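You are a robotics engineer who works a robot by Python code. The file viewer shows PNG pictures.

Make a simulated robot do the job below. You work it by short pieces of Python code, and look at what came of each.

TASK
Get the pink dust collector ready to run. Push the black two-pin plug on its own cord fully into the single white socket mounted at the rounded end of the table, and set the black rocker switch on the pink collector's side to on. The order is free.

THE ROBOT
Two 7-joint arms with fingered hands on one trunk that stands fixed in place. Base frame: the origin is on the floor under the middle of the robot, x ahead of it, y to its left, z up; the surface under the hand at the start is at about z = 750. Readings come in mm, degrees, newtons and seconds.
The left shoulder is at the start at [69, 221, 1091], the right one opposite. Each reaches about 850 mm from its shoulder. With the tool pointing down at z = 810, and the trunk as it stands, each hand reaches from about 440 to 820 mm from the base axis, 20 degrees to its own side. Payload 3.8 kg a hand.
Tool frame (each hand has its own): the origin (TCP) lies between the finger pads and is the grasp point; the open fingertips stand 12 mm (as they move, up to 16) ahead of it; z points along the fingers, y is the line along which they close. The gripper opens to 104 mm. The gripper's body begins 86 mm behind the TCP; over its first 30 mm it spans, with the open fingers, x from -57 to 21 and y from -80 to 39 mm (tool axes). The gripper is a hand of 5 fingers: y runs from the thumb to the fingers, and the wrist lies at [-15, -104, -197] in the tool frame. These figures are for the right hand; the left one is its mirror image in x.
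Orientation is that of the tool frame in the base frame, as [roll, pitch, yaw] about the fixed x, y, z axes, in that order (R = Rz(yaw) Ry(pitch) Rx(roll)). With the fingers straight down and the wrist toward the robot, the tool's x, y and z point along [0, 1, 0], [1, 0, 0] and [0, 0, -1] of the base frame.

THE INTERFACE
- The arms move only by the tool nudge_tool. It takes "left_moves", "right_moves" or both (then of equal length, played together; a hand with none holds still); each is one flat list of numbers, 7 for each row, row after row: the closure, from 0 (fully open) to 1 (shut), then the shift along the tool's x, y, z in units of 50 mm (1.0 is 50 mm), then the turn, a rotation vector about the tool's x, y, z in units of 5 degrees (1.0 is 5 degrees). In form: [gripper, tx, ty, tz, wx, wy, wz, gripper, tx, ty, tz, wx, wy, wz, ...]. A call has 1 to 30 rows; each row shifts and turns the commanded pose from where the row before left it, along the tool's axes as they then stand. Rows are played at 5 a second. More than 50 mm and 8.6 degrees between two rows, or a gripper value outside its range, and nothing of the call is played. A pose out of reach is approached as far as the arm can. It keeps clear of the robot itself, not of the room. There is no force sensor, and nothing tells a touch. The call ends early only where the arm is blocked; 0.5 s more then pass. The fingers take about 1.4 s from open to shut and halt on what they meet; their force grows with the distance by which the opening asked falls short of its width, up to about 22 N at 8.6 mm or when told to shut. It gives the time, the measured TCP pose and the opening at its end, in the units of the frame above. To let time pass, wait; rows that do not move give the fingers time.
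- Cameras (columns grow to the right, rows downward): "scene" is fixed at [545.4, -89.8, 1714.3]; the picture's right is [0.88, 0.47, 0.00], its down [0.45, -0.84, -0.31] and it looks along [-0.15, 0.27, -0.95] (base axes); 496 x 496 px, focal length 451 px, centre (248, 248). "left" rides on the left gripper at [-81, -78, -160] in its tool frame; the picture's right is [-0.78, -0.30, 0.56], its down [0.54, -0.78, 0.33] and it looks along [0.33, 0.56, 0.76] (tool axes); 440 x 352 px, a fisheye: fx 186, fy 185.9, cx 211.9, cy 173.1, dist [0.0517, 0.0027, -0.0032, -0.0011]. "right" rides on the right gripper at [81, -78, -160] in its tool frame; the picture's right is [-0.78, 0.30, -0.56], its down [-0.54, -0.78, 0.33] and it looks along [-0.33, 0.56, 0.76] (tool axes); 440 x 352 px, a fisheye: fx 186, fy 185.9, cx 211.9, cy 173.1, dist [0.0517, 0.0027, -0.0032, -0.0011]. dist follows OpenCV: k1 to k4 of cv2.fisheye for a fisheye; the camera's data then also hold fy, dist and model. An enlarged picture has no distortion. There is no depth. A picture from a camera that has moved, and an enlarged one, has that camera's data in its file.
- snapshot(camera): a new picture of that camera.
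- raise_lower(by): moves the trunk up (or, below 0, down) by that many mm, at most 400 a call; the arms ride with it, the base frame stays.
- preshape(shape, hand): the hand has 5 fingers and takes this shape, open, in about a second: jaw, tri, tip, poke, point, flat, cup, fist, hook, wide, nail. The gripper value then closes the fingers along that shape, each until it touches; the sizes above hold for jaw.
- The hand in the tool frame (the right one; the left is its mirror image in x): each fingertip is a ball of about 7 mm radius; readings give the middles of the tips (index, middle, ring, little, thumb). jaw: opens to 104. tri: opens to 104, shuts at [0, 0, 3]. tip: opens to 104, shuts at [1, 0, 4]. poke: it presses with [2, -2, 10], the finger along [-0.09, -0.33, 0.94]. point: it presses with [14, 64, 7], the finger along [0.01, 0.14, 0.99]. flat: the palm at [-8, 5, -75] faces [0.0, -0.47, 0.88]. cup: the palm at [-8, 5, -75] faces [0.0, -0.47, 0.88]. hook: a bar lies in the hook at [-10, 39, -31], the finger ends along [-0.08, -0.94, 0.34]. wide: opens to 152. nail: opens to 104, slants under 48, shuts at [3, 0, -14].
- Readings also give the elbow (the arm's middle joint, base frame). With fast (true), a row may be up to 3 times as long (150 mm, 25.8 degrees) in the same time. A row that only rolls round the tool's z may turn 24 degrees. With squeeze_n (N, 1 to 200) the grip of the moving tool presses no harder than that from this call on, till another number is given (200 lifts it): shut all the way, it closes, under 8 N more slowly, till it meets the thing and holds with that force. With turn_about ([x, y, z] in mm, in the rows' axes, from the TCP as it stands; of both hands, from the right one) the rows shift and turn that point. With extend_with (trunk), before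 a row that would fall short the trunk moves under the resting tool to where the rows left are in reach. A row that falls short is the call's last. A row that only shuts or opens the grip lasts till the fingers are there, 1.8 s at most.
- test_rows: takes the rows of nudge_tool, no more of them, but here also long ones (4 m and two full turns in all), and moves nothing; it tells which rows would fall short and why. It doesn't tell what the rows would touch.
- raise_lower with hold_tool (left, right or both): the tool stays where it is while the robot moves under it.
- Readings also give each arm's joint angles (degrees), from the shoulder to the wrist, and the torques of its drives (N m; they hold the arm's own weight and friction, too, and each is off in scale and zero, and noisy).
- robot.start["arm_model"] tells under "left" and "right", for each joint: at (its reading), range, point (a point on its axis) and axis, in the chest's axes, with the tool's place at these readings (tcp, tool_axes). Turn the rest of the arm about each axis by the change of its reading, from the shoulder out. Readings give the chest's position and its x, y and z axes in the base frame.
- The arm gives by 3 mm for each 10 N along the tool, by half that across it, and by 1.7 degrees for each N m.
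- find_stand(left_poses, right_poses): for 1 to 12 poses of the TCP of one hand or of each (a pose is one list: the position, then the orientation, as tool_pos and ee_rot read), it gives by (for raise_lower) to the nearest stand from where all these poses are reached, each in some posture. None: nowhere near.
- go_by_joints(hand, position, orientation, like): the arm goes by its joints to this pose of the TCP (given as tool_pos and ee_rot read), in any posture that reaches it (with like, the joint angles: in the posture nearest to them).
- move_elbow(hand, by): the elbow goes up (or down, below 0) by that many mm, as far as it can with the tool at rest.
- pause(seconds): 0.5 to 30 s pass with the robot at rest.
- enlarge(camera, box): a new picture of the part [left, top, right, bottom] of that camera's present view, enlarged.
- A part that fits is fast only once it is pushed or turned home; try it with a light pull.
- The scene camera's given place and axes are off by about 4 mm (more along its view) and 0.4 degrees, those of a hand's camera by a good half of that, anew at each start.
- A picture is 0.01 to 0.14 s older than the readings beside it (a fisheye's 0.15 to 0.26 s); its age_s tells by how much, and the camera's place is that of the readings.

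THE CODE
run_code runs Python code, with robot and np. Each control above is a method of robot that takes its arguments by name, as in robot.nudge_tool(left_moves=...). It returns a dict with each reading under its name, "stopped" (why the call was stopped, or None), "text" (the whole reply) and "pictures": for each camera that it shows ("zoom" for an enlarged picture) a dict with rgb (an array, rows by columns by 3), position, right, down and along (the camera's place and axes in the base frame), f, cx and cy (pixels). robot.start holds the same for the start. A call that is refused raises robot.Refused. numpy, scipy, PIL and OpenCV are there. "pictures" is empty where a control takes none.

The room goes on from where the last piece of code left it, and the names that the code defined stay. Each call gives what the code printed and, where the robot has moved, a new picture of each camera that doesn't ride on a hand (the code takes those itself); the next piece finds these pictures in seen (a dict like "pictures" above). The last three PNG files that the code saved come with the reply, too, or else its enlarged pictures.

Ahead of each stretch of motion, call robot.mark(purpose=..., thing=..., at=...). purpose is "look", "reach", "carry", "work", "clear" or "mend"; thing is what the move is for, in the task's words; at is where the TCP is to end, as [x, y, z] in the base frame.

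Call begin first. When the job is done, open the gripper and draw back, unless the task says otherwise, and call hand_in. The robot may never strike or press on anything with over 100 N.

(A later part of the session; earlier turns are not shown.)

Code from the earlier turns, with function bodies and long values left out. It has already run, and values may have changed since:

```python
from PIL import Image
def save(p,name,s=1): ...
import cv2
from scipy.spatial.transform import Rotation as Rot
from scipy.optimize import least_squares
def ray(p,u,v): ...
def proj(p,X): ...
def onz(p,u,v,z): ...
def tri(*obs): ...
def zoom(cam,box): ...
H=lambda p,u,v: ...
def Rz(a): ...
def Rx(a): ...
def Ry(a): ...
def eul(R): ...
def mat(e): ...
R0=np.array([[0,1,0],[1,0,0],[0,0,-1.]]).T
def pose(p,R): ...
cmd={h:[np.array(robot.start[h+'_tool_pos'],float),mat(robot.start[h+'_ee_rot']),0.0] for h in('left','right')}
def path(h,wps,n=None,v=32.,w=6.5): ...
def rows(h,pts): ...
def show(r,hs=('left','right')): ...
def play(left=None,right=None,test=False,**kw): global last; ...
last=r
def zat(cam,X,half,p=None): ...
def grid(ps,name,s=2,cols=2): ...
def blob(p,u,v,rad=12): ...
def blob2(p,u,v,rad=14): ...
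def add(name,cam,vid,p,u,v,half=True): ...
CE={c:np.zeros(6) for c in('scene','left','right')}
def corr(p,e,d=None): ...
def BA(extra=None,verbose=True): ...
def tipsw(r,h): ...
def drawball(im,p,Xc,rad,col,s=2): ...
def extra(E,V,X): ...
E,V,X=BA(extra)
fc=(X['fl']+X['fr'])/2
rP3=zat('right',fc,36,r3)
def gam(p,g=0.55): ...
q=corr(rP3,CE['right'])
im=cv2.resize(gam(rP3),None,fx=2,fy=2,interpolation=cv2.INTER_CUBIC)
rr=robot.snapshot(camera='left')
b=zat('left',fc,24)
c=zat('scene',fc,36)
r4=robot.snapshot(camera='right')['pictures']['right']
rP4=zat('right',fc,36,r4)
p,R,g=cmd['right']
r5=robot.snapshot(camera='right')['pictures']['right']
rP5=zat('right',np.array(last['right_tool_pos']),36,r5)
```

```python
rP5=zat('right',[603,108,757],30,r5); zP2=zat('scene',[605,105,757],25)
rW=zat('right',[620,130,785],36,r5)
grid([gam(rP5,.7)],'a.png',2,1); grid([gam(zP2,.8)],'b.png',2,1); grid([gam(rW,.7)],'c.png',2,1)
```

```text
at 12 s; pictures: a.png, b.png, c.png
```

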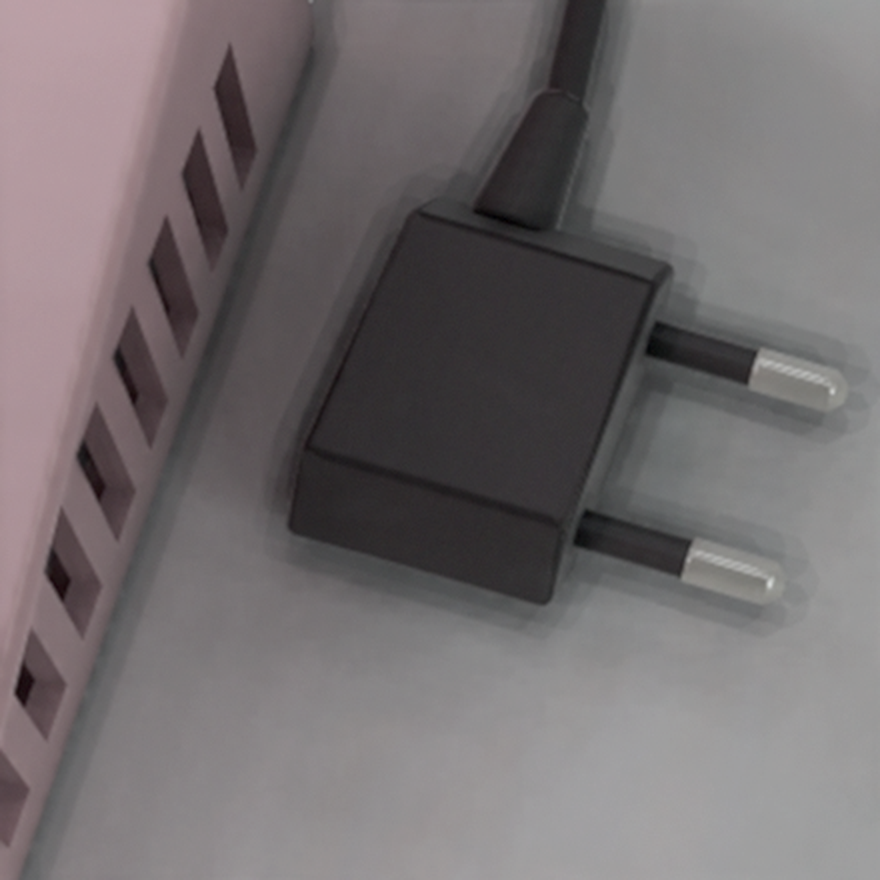

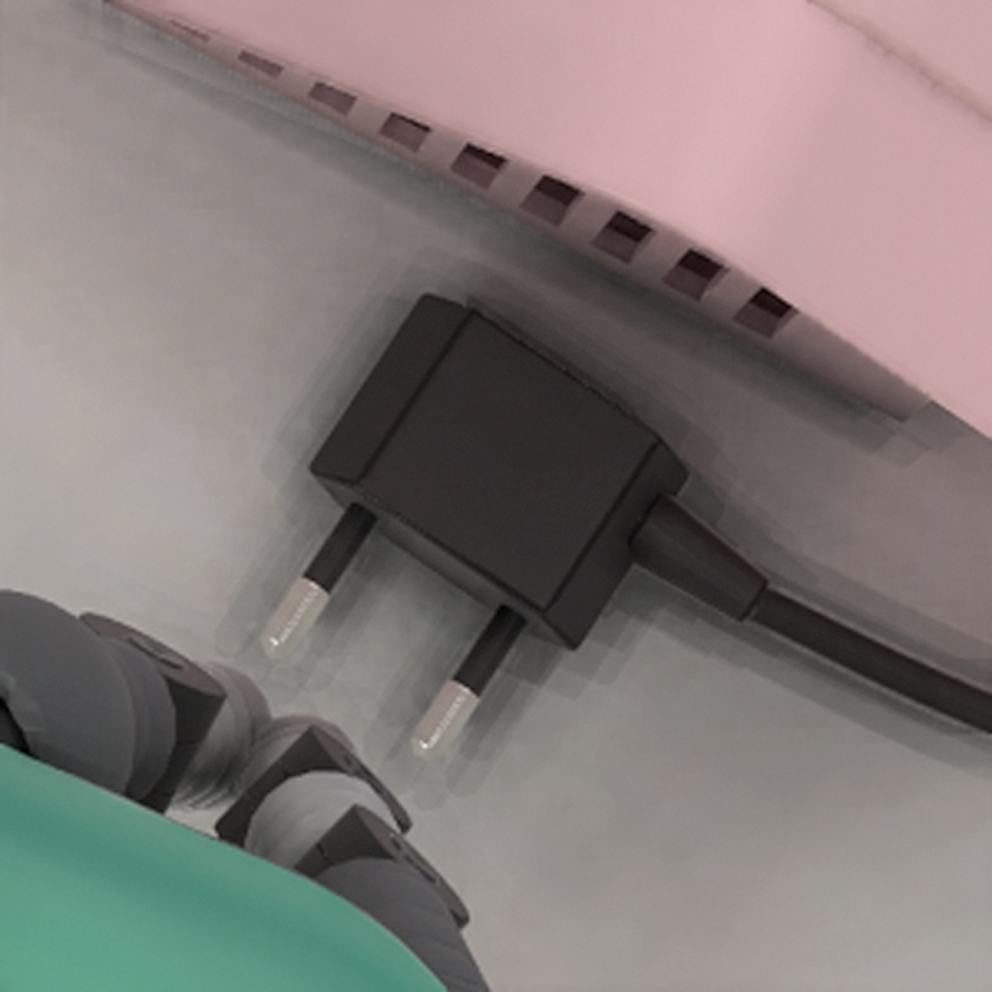

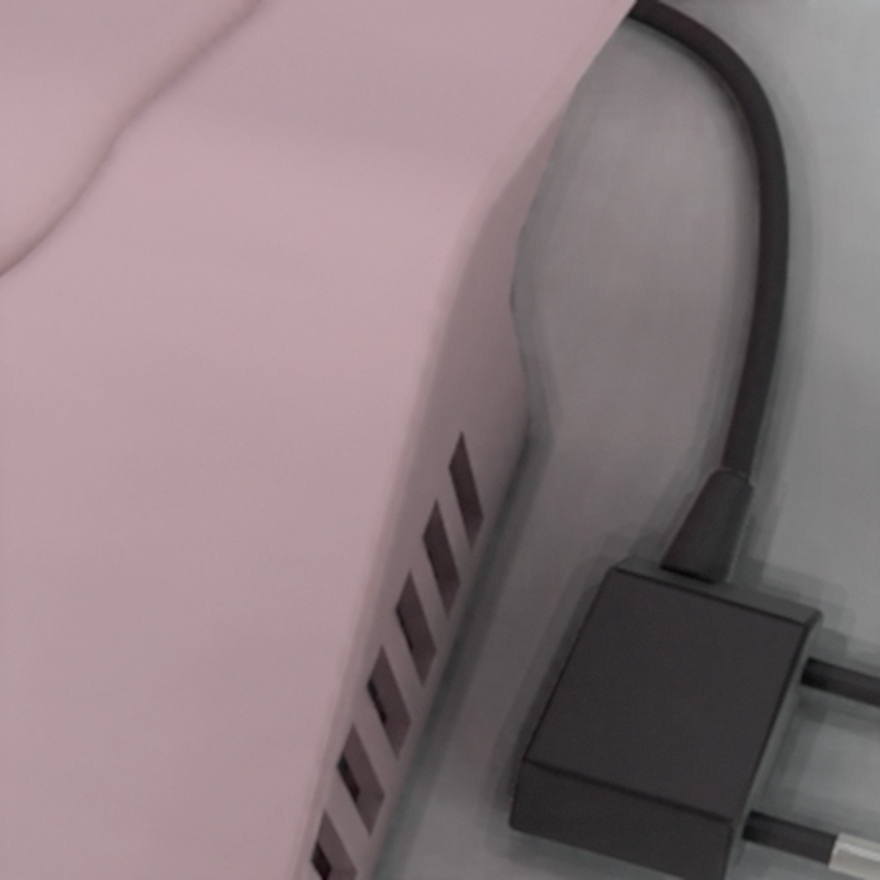

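```python
def T2(name_obs):
    return tri(*[(corr(p,CE[c]),(u+.5)/2-.5,(v+.5)/2-.5) for c,p,u,v in name_obs])
Q={}
for nm,a,b in [('fl',(310,469),(549,604)),('fr',(575,649),(673,267)),('rl',(424,294),(290,530)),('j1',(313,586),(687,559)),('j2',(462,688),(754,368)),('t1',(270,653),(784,586)),('t2',(420,755),(848,392)),('tfl',(358,483),(560,522)),('tfr',(545,612),(655,285)),('trl',(474,310),(311,447)),('trr',(657,443),(421,211)),('se',(757,601),(567,97))]:
    Q[nm],e=T2([('scene',zP2,*a),('right',rP5,*b)]); print(nm,Q[nm],e)
fc=(Q['fl']+Q['fr'])/2; cv=Q['fr']-Q['fl']; yaw=np.degrees(np.arctan2(cv[1],cv[0])); print(fc,yaw,np.linalg.norm(cv))
robot.mark(purpose='mend',thing='black two-pin plug',at=[606,102,756])
r=robot.preshape(shape='nail',hand='right'); last=r; cmd['right'][2]=0.0; show(r,['right'])
```

```text
fl [588.9  98.5 752. ] [0.5, 0.5]
fr [622.5  94.6 753.2] [0.4, 0.4]
rl [591.5 121.9 751.6] [0.2, 0.2]
j1 [594.8  87.4 752.8] [0.3, 0.3]
j2 [613.6  85.1 753.6] [0.4, 0.4]
t1 [593.8  78.5 753.3] [0.5, 0.5]
t2 [612.6  76.2 754.6] [0.6, 0.6]
tfl [593.9  98.4 759.1] [0.3, 0.3]
tfr [617.4  95.4 759.4] [0.5, 0.5]
trl [596.7 121.  759. ] [0.4, 0.4]
trr [620.2 117.5 760.1] [0.2, 0.2]
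se [637.3 108.3 755.3] [0.4, 0.4]
[605.7  96.6 752.6] -6.589973779482515 33.78036272900727
t 12.6 stopped None
right [596.9  59.8 790.8] err [-1.3 -2.   0.5] rerr [-0.  -0.1 -0.2] open 95.5 
   J [75.5, 23.3, -79.9, 92.3, 30.4, -62.0, 95.4] elbow [323.4, -309.2, 971.8] 
   T [15.56, -0.21, 8.42, 3.18, -0.52, 0.58, 0.01] 
   tips [[0.1, 53.4, 3.8], [-8.5, -4.2, -47.0], [-25.2, -7.3, -54.3], [-35.6, -8.8, -61.3], [0.2, -56.8, 2.5]]
at 13 s; pictures: scene
```

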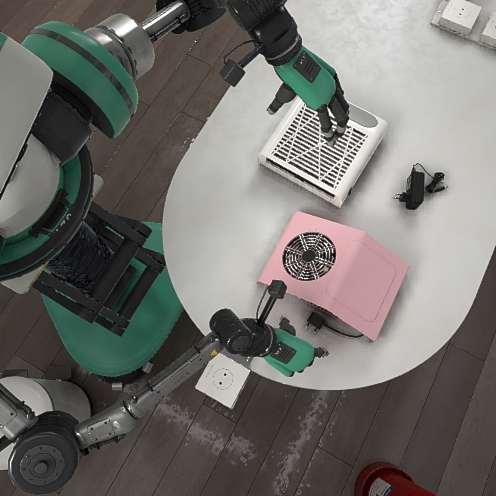

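```python
def sz(p,u,v,z): return onz(corr(p,CE['scene']),(u+.5)/2-.5,(v+.5)/2-.5,z)
fl=sz(zP2,310,469,756);fr=sz(zP2,575,649,756); fc=(fl+fr)/2; cv=fr-fl; yaw=np.degrees(np.arctan2(cv[1],cv[0])); print(fc,yaw)
cP=Rz(yaw)[:,0]; sP=Rz(yaw)[:,1]
Rn=Rz(yaw-1)@Rx(10)@R0
ball=fc+4.5*sP
tgt=ball-Rn[:,2]*24
print(tgt)
r=play(right=path('right',[(tgt+[0,-12,10],Rx(4)@Rn,0.45),(tgt,Rn,0.565)],n=7))
r6=robot.snapshot(camera='right')['pictures']['right']
rP6=zat('right',np.array(last['right_tool_pos'])+[0,0,-5],40,r6)
zP3=zat('scene',[600,105,780],36)
lP3=zat('left',[600,95,785],24)
grid([gam(rP6,.7)],'a.png',2,1); grid([gam(zP3,.7)],'b.png',2,1); grid([gam(lP3,.7)],'c.png',2,1)
for T in tipsw(last,'right')[[0,4]]: print('c,s,h',(T-fc)@cP,(T-fc)@sP,(T-fc)[2])
```

```text
[605.6  96.4 756. ] -6.238930201119539
[605.6  96.7 779.6]
t 14.6 stopped None
right [604.1  95.5 778.8] err [-1.5 -1.2 -0.8] rerr [-0.2  0.   0.1] open 45.5 
   J [81.3, 7.9, -83.9, 76.2, 34.6, -71.6, 84.3] elbow [345.9, -234.8, 992.0] 
   T [17.0, -1.73, 7.28, 2.58, -0.73, 0.2, -0.03] 
   tips [[0.7, 29.2, -12.4], [-9.9, -3.7, -47.2], [-26.0, -5.8, -55.3], [-35.9, -7.5, -62.1], [0.8, -30.3, -14.1]]
c,s,h 27.73859302126961 -2.8723148957807765 35.138204590611394
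c,s,h -31.757555453286336 -2.168946432800664 36.83041896794998
at 15 s; pictures: scene, a.png, b.png, c.png
```

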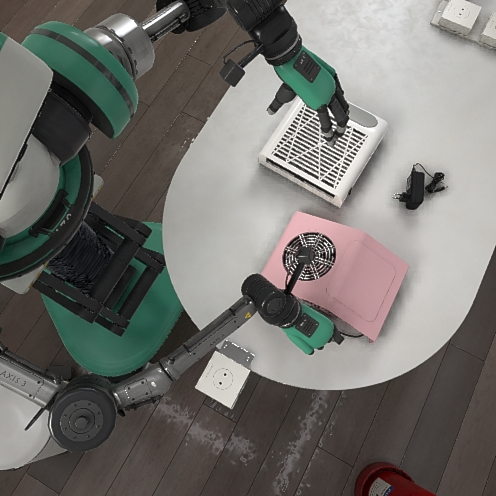

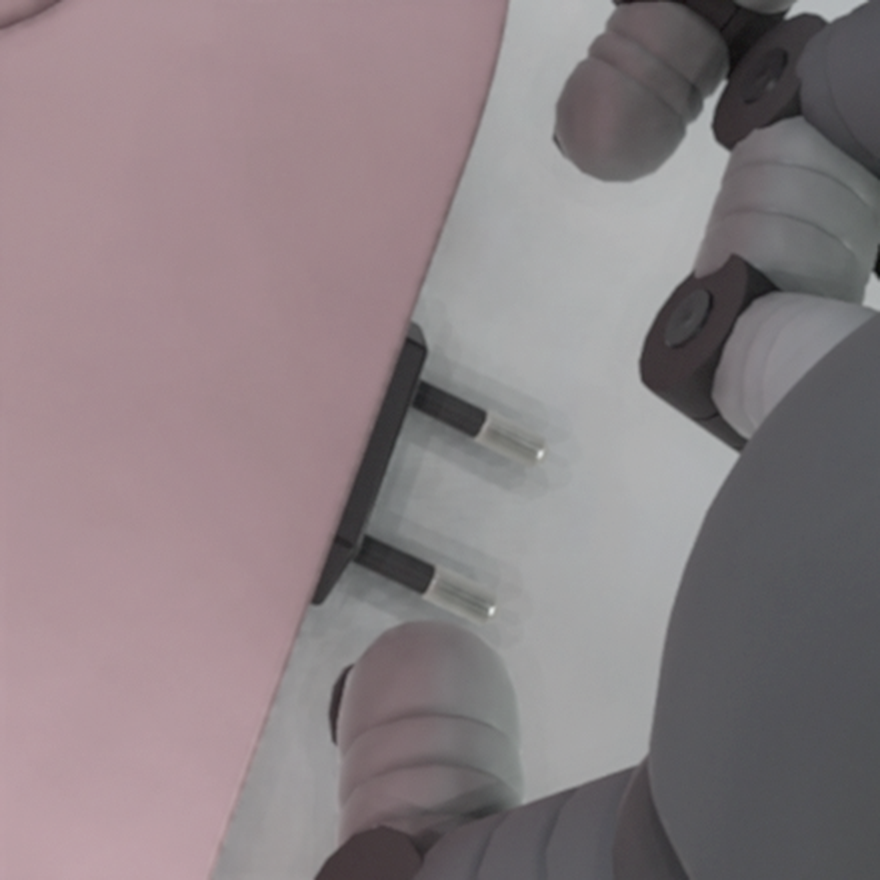

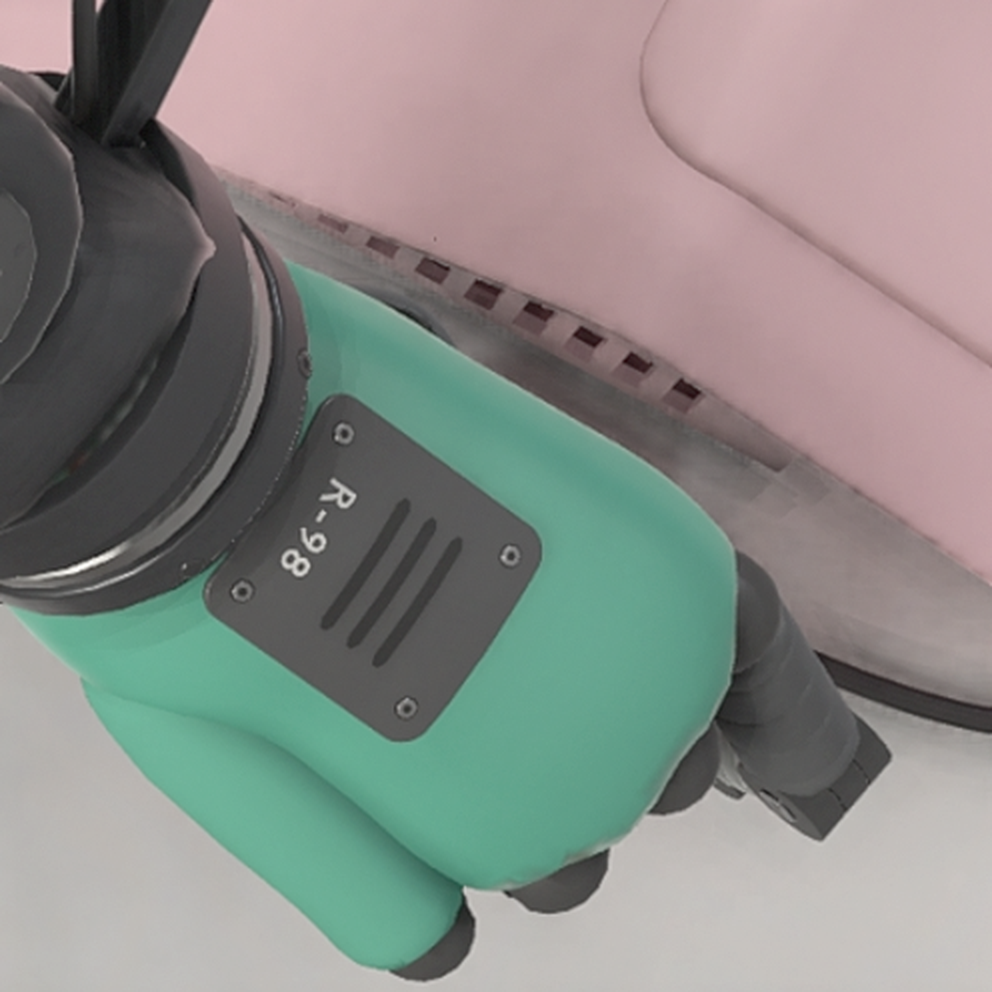

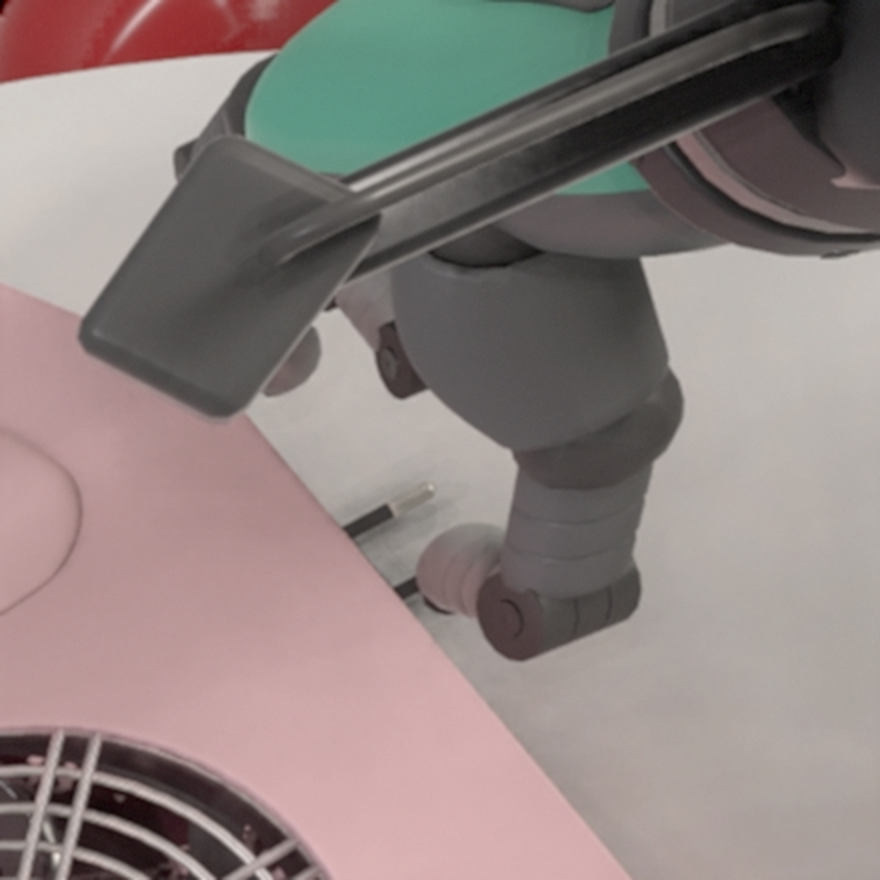

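```python
q=corr(rP6,CE['right'])
def hz(q,u,v,z): return onz(q,(u+.5)/2-.5,(v+.5)/2-.5,z)
ref=dict(j1=sz(zP2,313,586,755.6),j2=sz(zP2,462,688,755.6),t1=sz(zP2,270,653,755.6),t2=sz(zP2,420,755,755.6))
ds=[]
for n,uv in dict(j1=(431,582),j2=(481,426),t1=(497,611),t2=(545,456)).items():
    d=hz(q,*uv,755.6)-ref[n]; ds.append(d); print(n,d)
d=np.mean(ds,0)
im=cv2.resize(gam(rP6),None,fx=2,fy=2,interpolation=cv2.INTER_CUBIC)
for T in tipsw(last,'right')[[0,4]]: drawball(im,q,T,7,(0,255,0)); print('c,s,h',(T-fc-d)@cP,(T-fc-d)@sP,(T-fc-d)[2])
Image.fromarray(im).save('a.png')
```

```text
j1 [-1.3 -0.8  0. ]
j2 [-1.4 -0.7  0. ]
t1 [-1.2 -0.4  0. ]
t2 [-1.4 -0.6  0. ]
c,s,h 28.998383941408512 -2.0981177010067427 35.138204590611394
c,s,h -30.49776453314743 -1.3947492380266298 36.83041896794998
at 15 s; pictures: a.png
```

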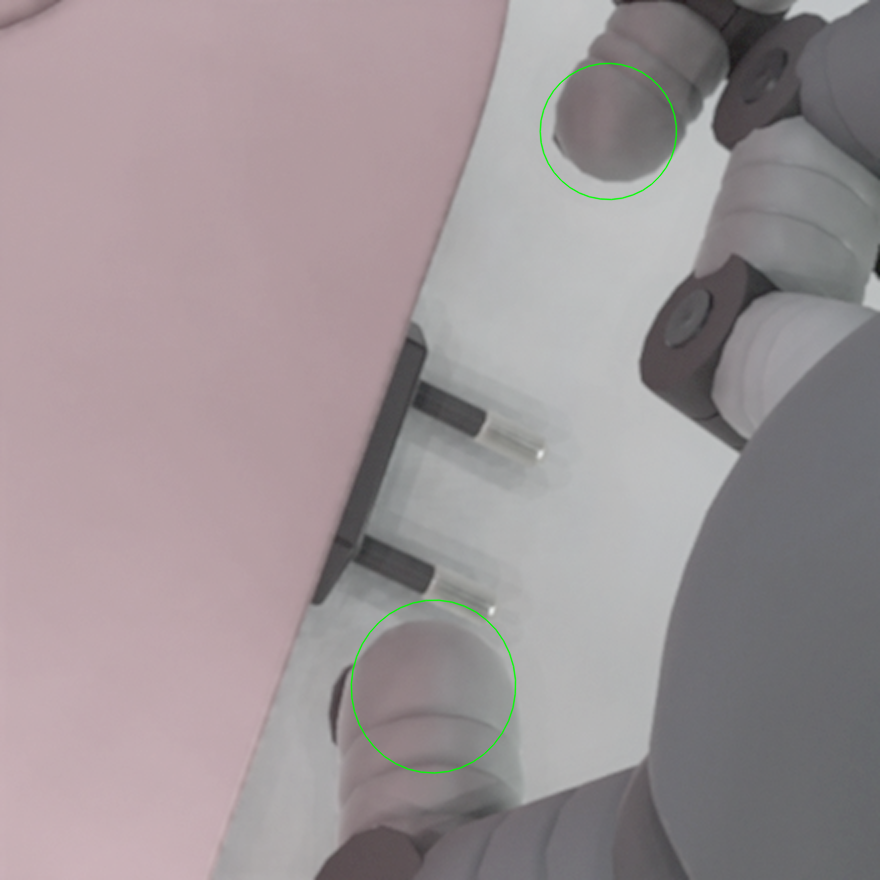

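```python
p,R,g=cmd['right']
tgt=p+0.6*cP+5.9*sP+[0,0,-33.5]
r=play(right=path('right',[(tgt,R,g)],n=6))
for T in tipsw(last,'right')[[0,4]]: print('c,s,h',(T-fc)@cP,(T-fc)@sP,(T-fc)[2])
r7=robot.snapshot(camera='right')['pictures']['right']
rP7=zat('right',fc,36,r7)
zP4=zat('scene',[600,105,780],36)
grid([gam(rP7,.7)],'a.png',2,1); grid([gam(zP4,.7)],'b.png',2,1)
```

```text
t 16.1 stopped None
right [605.2 101.5 746.3] err [-1.6 -1.   0.2] rerr [-0.2  0.   0.1] open 45.7 
   J [79.5, 5.8, -86.4, 71.8, 32.9, -67.8, 85.7] elbow [342.5, -219.8, 980.5] 
   T [16.8, -1.91, 7.16, 3.15, -0.66, 0.38, 0.11] 
   tips [[1.4, 29.4, -13.7], [-8.6, -3.8, -46.2], [-25.3, -7.2, -54.9], [-36.7, -8.6, -62.1], [0.7, -30.8, -15.2]]
c,s,h 28.387047411037507 3.6771462073215115 4.038381508056204
c,s,h -31.820357354449563 3.636834985701377 5.39734670636517
at 16 s; pictures: scene, a.png, b.png
```

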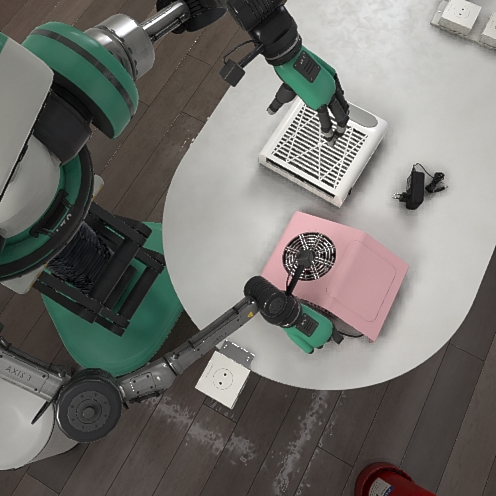

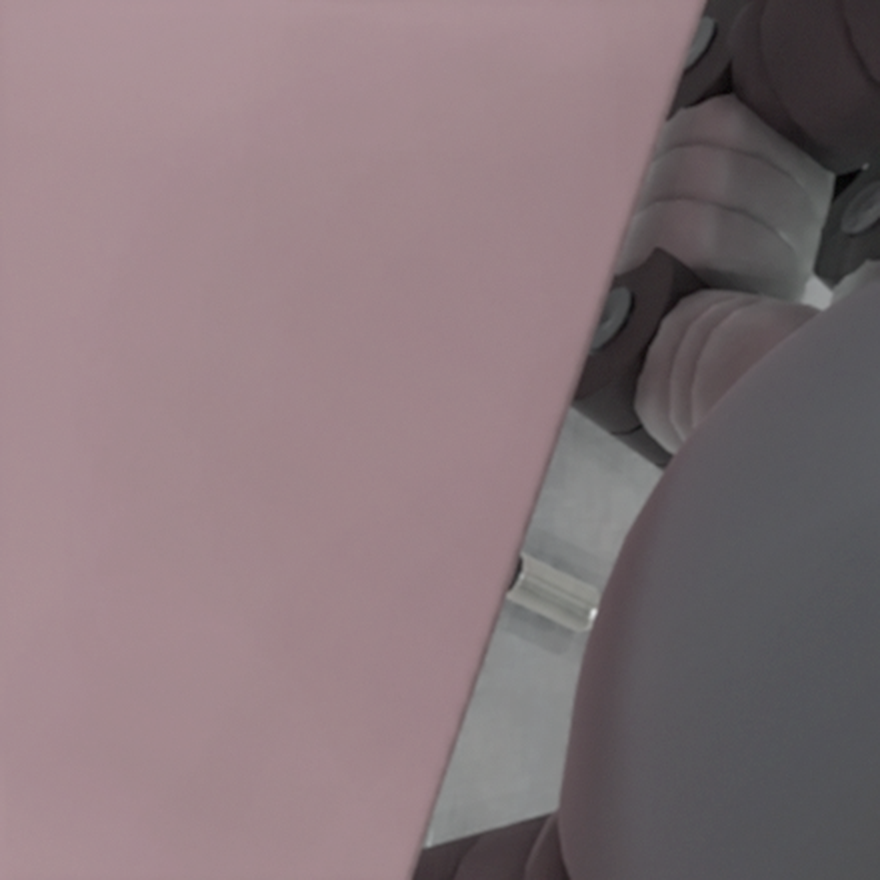

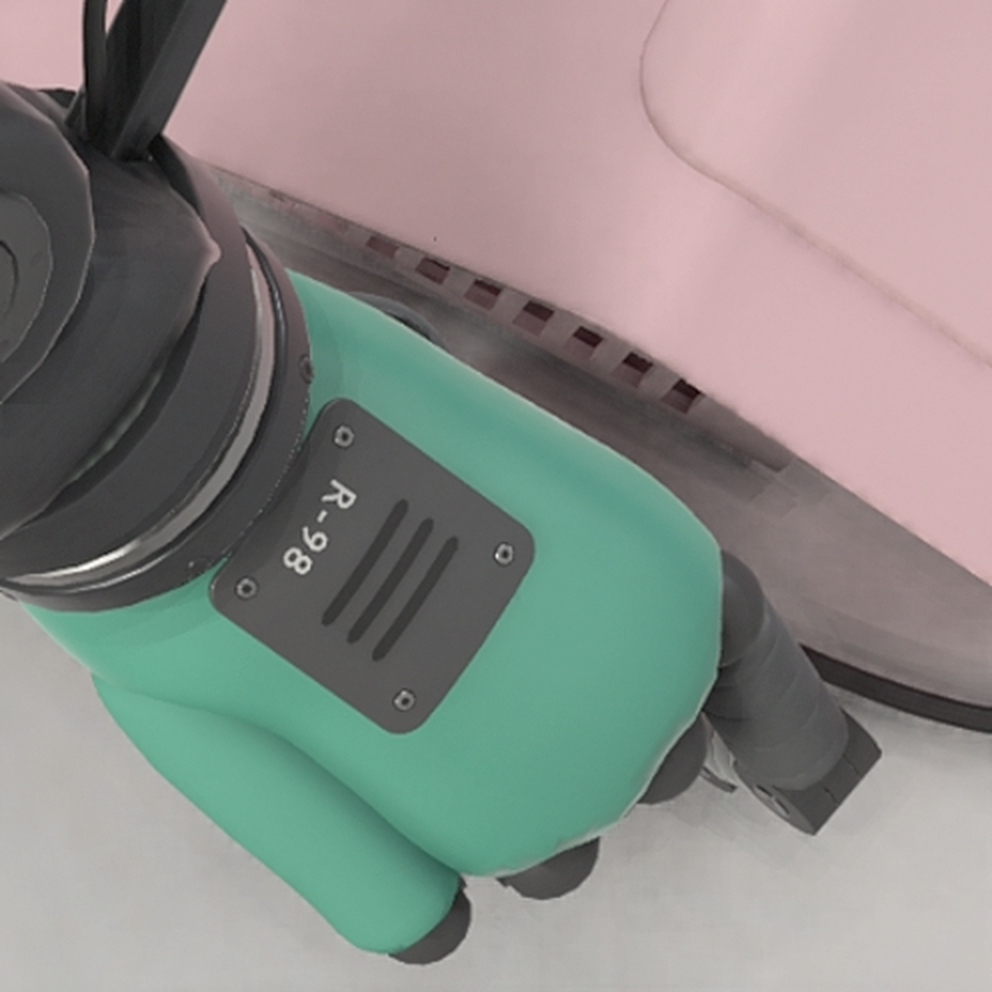

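```python
p,R,g=cmd['right']
r=play(right=[(p+0.5*cP+0.3*sP+[0,0,-2.5],R,g)])
for T in tipsw(last,'right')[[0,4]]: print('c,s,h',(T-fc)@cP,(T-fc)@sP,(T-fc)[2])
```

```text
t 16.7 stopped None
right [606.3 101.6 742.8] err [-1.1 -1.1 -0.8] rerr [-0.2 -0.1  0.1] open 45.7 
   J [79.3, 5.6, -86.4, 71.5, 32.7, -67.6, 85.7] elbow [340.4, -221.0, 980.1] 
   T [16.13, -2.28, 7.44, 2.84, -0.71, 0.4, -0.03] 
   tips [[1.4, 29.4, -13.7], [-8.6, -3.8, -46.2], [-25.3, -7.2, -54.9], [-36.7, -8.6, -62.1], [0.7, -30.8, -15.2]]
c,s,h 29.445580746639106 3.8877268833556964 0.5889248407530658
c,s,h -30.76408127528966 3.865335698460485 1.8443521942658663
at 17 s; pictures: scene
```

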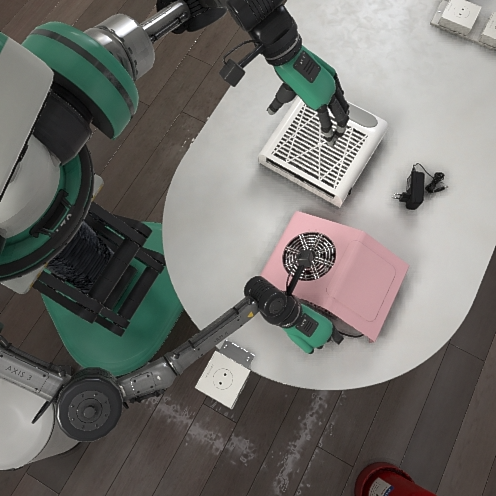

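```python
p,R,g=cmd['right']
r=play(right=[(p+[0,0,-2.0],R,g)])
for T in tipsw(last,'right')[[0,4]]: print('c,s,h',(T-fc)@cP,(T-fc)@sP,(T-fc)[2])
```

```text
t 17.2 stopped None
right [606.2 101.8 742.4] err [-1.2 -0.9  0.8] rerr [-0.1 -0.1  0.1] open 45.1 
   J [79.2, 5.5, -86.4, 71.2, 32.7, -67.4, 85.7] elbow [338.8, -220.9, 980.5] 
   T [14.47, -1.72, 6.35, 2.07, -0.39, 0.24, -0.1] 
   tips [[1.4, 29.4, -13.7], [-8.6, -3.8, -46.2], [-25.3, -7.2, -54.9], [-36.7, -8.6, -62.1], [0.9, -30.3, -15.0]]
c,s,h 29.324076404596337 4.051612851931462 0.18722652709982412
c,s,h -30.381851397756616 4.250744472182405 1.2792575971806173
at 17 s; pictures: scene
```

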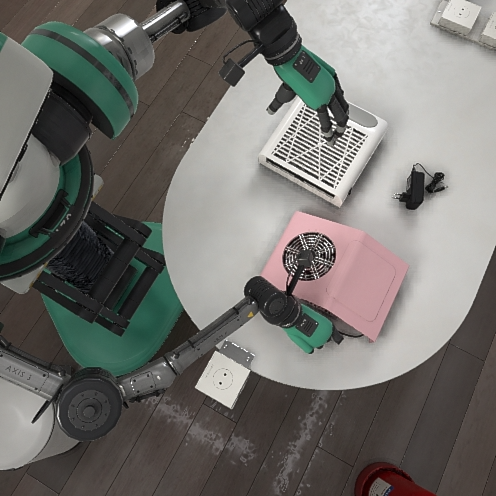

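```python
p,R,g=cmd['right']
r=play(right=[(p,R,1.0)],squeeze_n=5)
for T in tipsw(last,'right')[[0,4]]: print('c,s,h',(T-fc)@cP,(T-fc)@sP,(T-fc)[2])
r8=robot.snapshot(camera='right')['pictures']['right']
rP8=zat('right',fc,36,r8)
grid([gam(rP8,.7)],'a.png',2,1)
```

```text
t 18.5 stopped None
right [607.  100.6 743.4] err [-0.4 -2.1  1.8] rerr [-0.1  0.   0.1] open 31.3 
   J [79.2, 5.5, -86.4, 71.2, 32.7, -67.4, 85.7] elbow [338.8, -221.4, 980.1] 
   T [15.79, -0.78, 6.41, 2.25, -0.69, 0.26, -0.03] 
   tips [[2.3, 21.8, -14.3], [-8.7, -3.4, -51.1], [-25.7, -7.1, -59.1], [-35.7, -8.1, -64.9], [1.8, -24.2, -15.7]]
c,s,h 22.686465401587075 3.851682217270235 1.8825002946558698
c,s,h -23.319359326654297 3.8097947364621287 3.1756888011328783
at 18 s; pictures: scene, a.png
```

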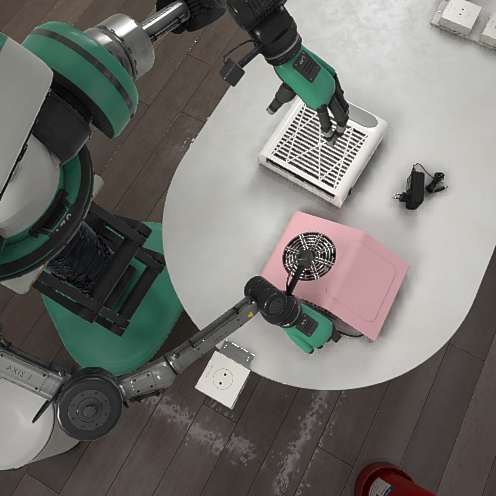

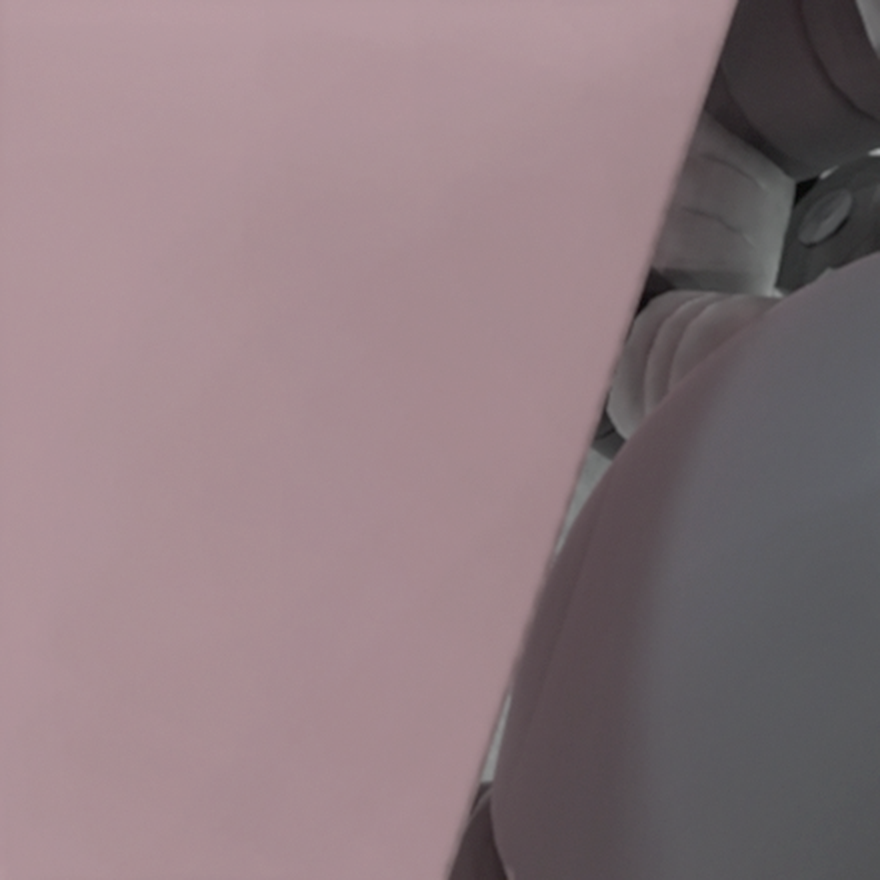

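```python
robot.mark(purpose='carry',thing='black two-pin plug',at=[560,20,880])
p,R,g=cmd['right']
r=play(right=path('right',[(p+[0,-2,10],R,1.0),(p+[-6,-38,26],Rx(4)@R,1.0)],n=8))
r9=robot.snapshot(camera='right')['pictures']['right']
rP9=zat('right',tipsw(last,'right')[[0,4]].mean(0),36,r9)
grid([gam(rP9,.7)],'a.png',2,1); save(r9,'b.png',2)
```

```text
t 20.4 stopped None
right [600.   62.4 768. ] err [-1.4 -2.3  0.4] rerr [-0.3  0.3  0.1] open 29.5 
   J [79.9, 16.2, -84.3, 83.6, 35.0, -67.5, 86.6] elbow [336.9, -272.4, 983.7] 
   T [16.15, -0.96, 8.44, 2.89, -0.51, 0.47, 0.02] 
   tips [[1.6, 22.1, -13.1], [-9.3, -3.5, -57.6], [-24.5, -6.8, -64.3], [-36.8, -6.8, -69.8], [1.8, -24.2, -15.7]]
at 20 s; pictures: scene, a.png, b.png
```

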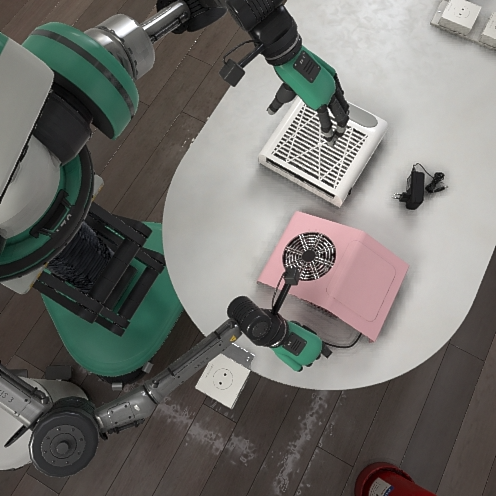

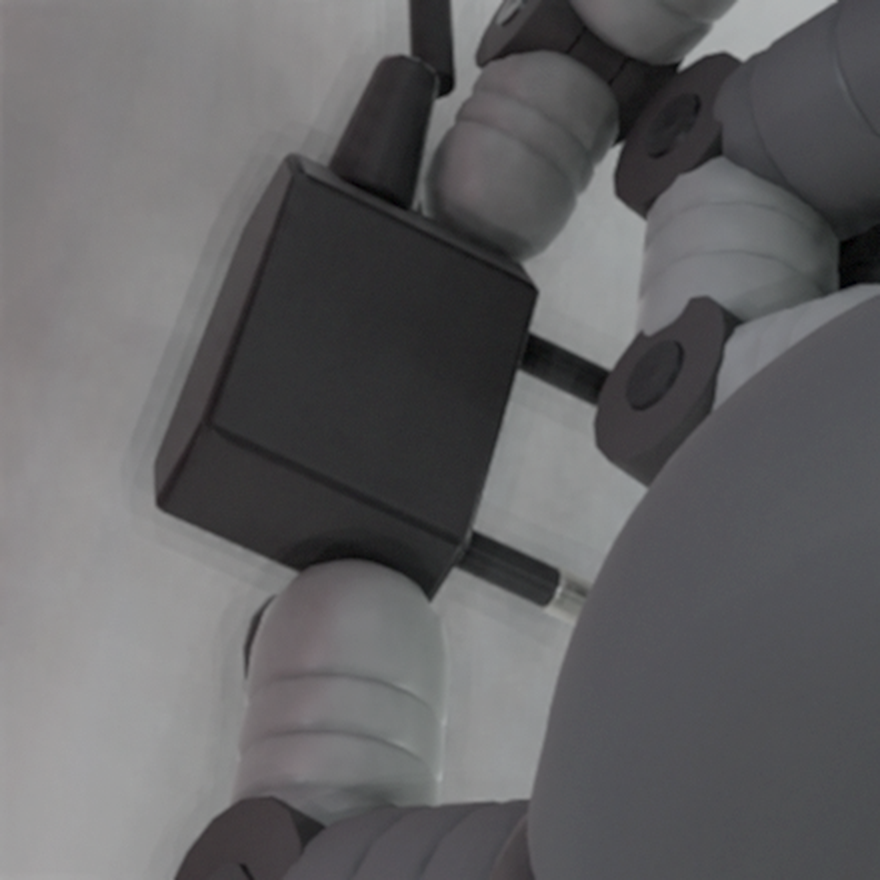

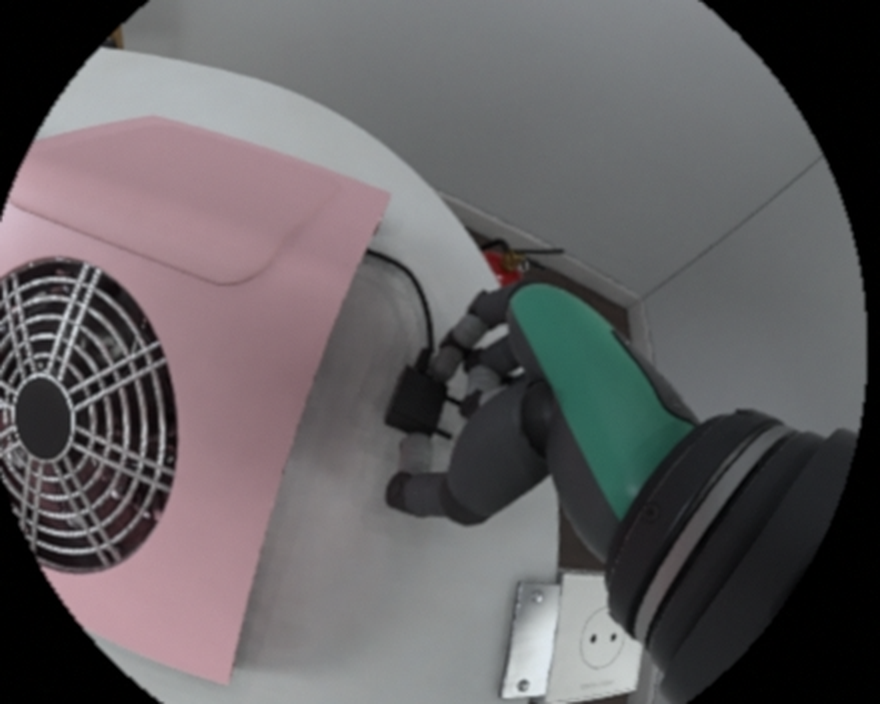

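```python
PM=dict(fl=(-16.9,0,0),fr=(16.9,0,0),rl=(-16.9,23.2,0),rr=(16.9,23.2,0),tfl=(-11.8,0.2,6.8),tfr=(11.8,0.2,6.8),trl=(-11.8,22.8,6.8),trr=(11.8,22.8,6.8),
        bfl=(-11.8,0.2,-6.8),bfr=(11.8,0.2,-6.8),brl=(-11.8,22.8,-6.8),brr=(11.8,22.8,-6.8),
        j1=(-9.45,-10.2,0),j2=(9.45,-10.2,0),t1=(-9.45,-19,0),t2=(9.45,-19,0),b1=(-9.45,0,0),b2=(9.45,0,0),se=(30.5,15.5,0))
PM={k:np.array(v,float) for k,v in PM.items()}
def fitplug(obs,p0,R0_,free=True,sig=0.7):
    """obs: list of (pic, {name:(u,v) in doubled px}); later views may shift by ~1mm"""
    nv=len(obs)
    def f(x):
        R=R0_@Rot.from_rotvec(x[3:6]).as_matrix(); r=[]
        for i,(p,o) in enumerate(obs):
            d=x[6+3*i:9+3*i]
            for n,uv in o.items(): r+=list((proj(p,x[:3]+d+R@PM[n])-((np.array(uv)+.5)/2-.5))/1.0)
            r+=list(d/sig)
        return np.array(r)
    s=least_squares(f,np.r_[p0,0,0,0,np.zeros(3*nv)],loss='soft_l1')
    sd=np.sqrt(np.diag(np.linalg.inv(s.jac.T@s.jac)))
    print('fit cost',round(s.cost,1),len(s.fun),'max',np.abs(s.fun).max().round(1),'sd',sd[:3],np.degrees(sd[3:6]),'shifts',s.x[6:])
    return s.x[:3],R0_@Rot.from_rotvec(s.x[3:6]).as_matrix()
def drawplug(im,p,P,R,col=(255,0,0),s=2):
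    def px(n): return tuple(np.round(((proj(p,P+R@PM[n])+.5)*s-.5)*8).astype(int))
    for a,b in [('fl','tfl'),('tfl','tfr'),('tfr','fr'),('fr','bfr'),('bfr','bfl'),('bfl','fl'),('rl','trl'),('trl','trr'),('trr','rr'),('rr','brr'),('brr','brl'),('brl','rl'),('fl','rl'),('fr','rr'),('tfl','trl'),('tfr','trr'),('bfl','brl'),('bfr','brr'),('b1','t1'),('b2','t2')]:
        cv2.line(im,px(a),px(b),col,1,cv2.LINE_AA,3)
def big(p,g=.7): return cv2.resize(gam(p,g),None,fx=2,fy=2,interpolation=cv2.INTER_CUBIC)
def tool(r,h): return np.array(r[h+'_tool_pos'],float),mat(r[h+'_ee_rot'])
q=corr(rP9,CE['right'])
Pp,Rp=fitplug([(q,dict(fl=(431,601),rl=(156,505),tfl=(465,543),trl=(213,425),tfr=(538,291),trr=(299,174),rr=(291,154),j1=(553,590)))],np.array([600,58,781.]),Rz(-7))
print(Pp,eul(Rp))
tp,tR=tool(last,'right'); PinR=(tR.T@(Pp-tp),tR.T@Rp); print(PinR[0],'\n',PinR[1]*100)
for T in tipsw(last,'right')[[0,4,1]]: print('tip in plug',Rp.T@(T-Pp))
im=big(rP9); drawplug(im,q,Pp,Rp); Image.fromarray(im).save('a.png')
robot.mark(purpose='reach',thing='black two-pin plug',at=[560,20,860])
r=robot.preshape(shape='tri',hand='left'); last=r; show(r)
```

```text
fit cost 20.7 19 max 10.9 sd [0.8 0.8 1.1] [1.  0.9 0.4] shifts [-0.  0. -0.]
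[599.3  57.1 781.6] [ 1.3  1.3 -6.4]
[ -2.   -0.2 -14.5] 
 [[  1.   97.7  21.4]
 [100.   -1.2   0.9]
 [  1.2  21.4 -97.7]]
tip in plug [22.4  3.5 -0.4]
tip in plug [-24.    3.8   1.8]
tip in plug [ -3.9 -16.3  40.6]
t 21.3 stopped None
left [ 418.3  342.4 1044.6] err [-1.1 -0.1  0.4] rerr [0. 0. 0.] open 102.3 
   J [25.0, 74.2, 24.7, 129.7, 78.7, -99.2, 32.2] elbow [111.7, 505.1, 1029.5] 
   T [5.92, 13.27, 5.65, -1.05, -0.33, 0.59, 0.1] 
   tips [[-9.2, 57.8, 3.1], [9.1, 59.0, 4.3], [24.8, -7.0, -53.3], [36.8, -8.4, -57.0], [0.1, -59.1, 2.0]]
right [600.4  62.8 768.4] err [-1.  -1.9  0.8] rerr [-0.3 -0.1  0.1] open 29.5 
   J [79.8, 16.4, -84.4, 83.9, 34.5, -67.3, 86.9] elbow [336.4, -274.7, 984.5] 
   T [16.72, -0.5, 8.37, 2.58, -0.6, 0.38, -0.01] 
   tips [[1.6, 22.1, -13.1], [-9.3, -3.5, -57.6], [-24.5, -6.8, -64.3], [-36.8, -6.8, -69.8], [1.8, -24.2, -15.7]]
at 21 s; pictures: scene, a.png
```

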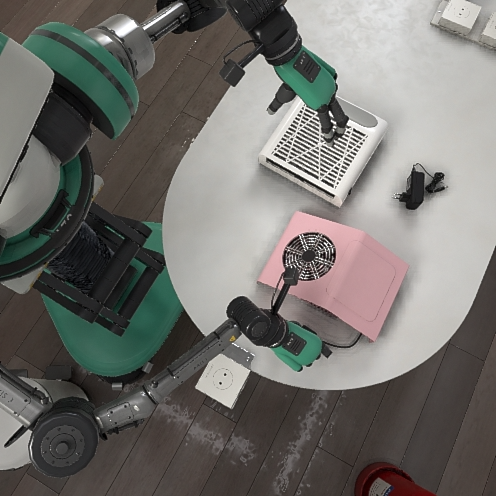

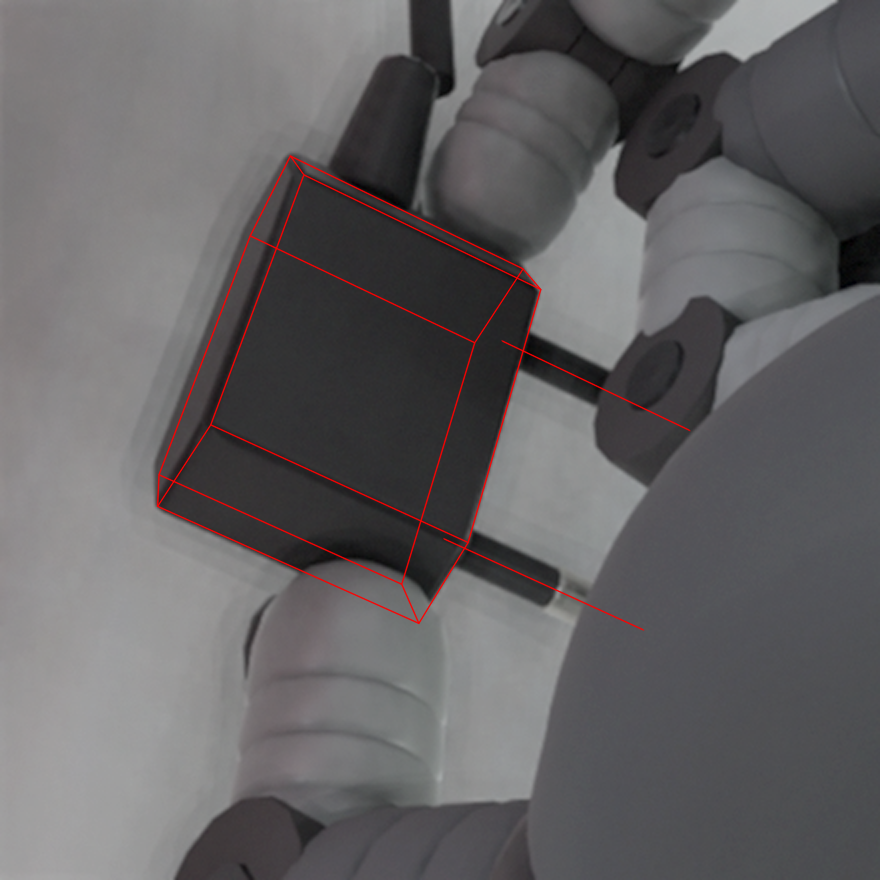

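```python
PH=np.array([560,10,840.]); RH=Rz(20)@Rx(45)
RrH=RH@PinR[1].T; prH=PH-RrH@PinR[0]
LinP=np.array([[1,0,0],[0,0,1],[0,-1,0.]]).T   # left tool axes in the plug frame
RlH=RH@LinP; plH=PH+RH@np.array([0,17.,0]); plPre=plH+RH[:,1]*45
print(prH,eul(RrH),plH,eul(RlH),plPre)
pl=path('left',[(plPre,RlH,0.62)],v=28); n=len(pl)
pr=path('right',[(prH,RrH,1.0)],n=n); print(n)
play(left=pl,right=pr,test=True)
```

```text
[555.8  22.6 833.9] [-179.7  -57.3  108.9] [555.9  21.3 852. ] [135.   0.  20.] [545.   51.2 883.8]
18
every row is in reach
left fingertips at the last pose, as now bent (base frame): [[551.0, 7.0, 924.0], [568.0, 12.0, 924.0], [553.0, 99.0, 918.0], [563.0, 108.0, 919.0], [531.0, 89.0, 842.0]]
right fingertips at the last pose, as now bent (base frame): [[578.0, 20.0, 843.0], [568.0, -29.0, 858.0], [570.0, -44.0, 848.0], [573.0, -54.0, 841.0], [535.0, 3.0, 844.0]]
at 21 s; pictures: scene
```

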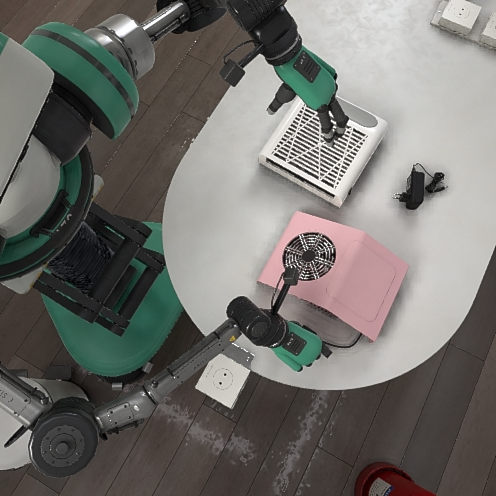

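```python
robot.mark(purpose='carry',thing='black two-pin plug',at=[float(x) for x in prH])
r=play(left=pl,right=pr)
rr=robot.snapshot(camera='right')['pictures']['right']; ll=robot.snapshot(camera='left')['pictures']['left']
Cc=PH+RH@[0,8,0]
rH=zat('right',Cc,36,rr); lH=zat('left',Cc,30,ll)
grid([gam(rH,.7)],'a.png',2,1); grid([gam(lH,.7)],'b.png',2,1); grid([rr,ll],'c.png',2,1)
```

```text
t 25.4 stopped None
left [545.3  50.4 885.7] err [ 0.3 -0.8  1.9] rerr [ 0.  -0.1  0.1] open 40.2 
   J [31.3, 26.8, -14.7, 101.2, 96.6, -57.6, -57.8] elbow [182.1, 345.0, 854.4] 
   T [9.68, 4.11, 4.37, 8.03, 0.73, 0.65, 0.19] 
   tips [[-9.5, 27.6, 4.3], [8.8, 27.1, 4.3], [24.7, -7.2, -55.2], [35.7, -8.8, -61.3], [-0.2, -27.5, 3.3]]
right [553.8  21.3 834. ] err [-2.  -1.3  0.1] rerr [-0.2  0.1 -0. ] open 29.4 
   J [64.4, 41.1, -67.0, 91.8, 102.5, -31.4, 23.7] elbow [263.8, -391.2, 957.5] 
   T [14.54, 2.58, 8.88, 4.08, 0.36, 0.76, 0.04] 
   tips [[1.6, 22.1, -13.1], [-9.3, -3.5, -57.6], [-24.5, -6.8, -64.3], [-36.8, -6.8, -69.8], [1.8, -24.2, -15.7]]
at 25 s; pictures: scene, a.png, b.png, c.png
```

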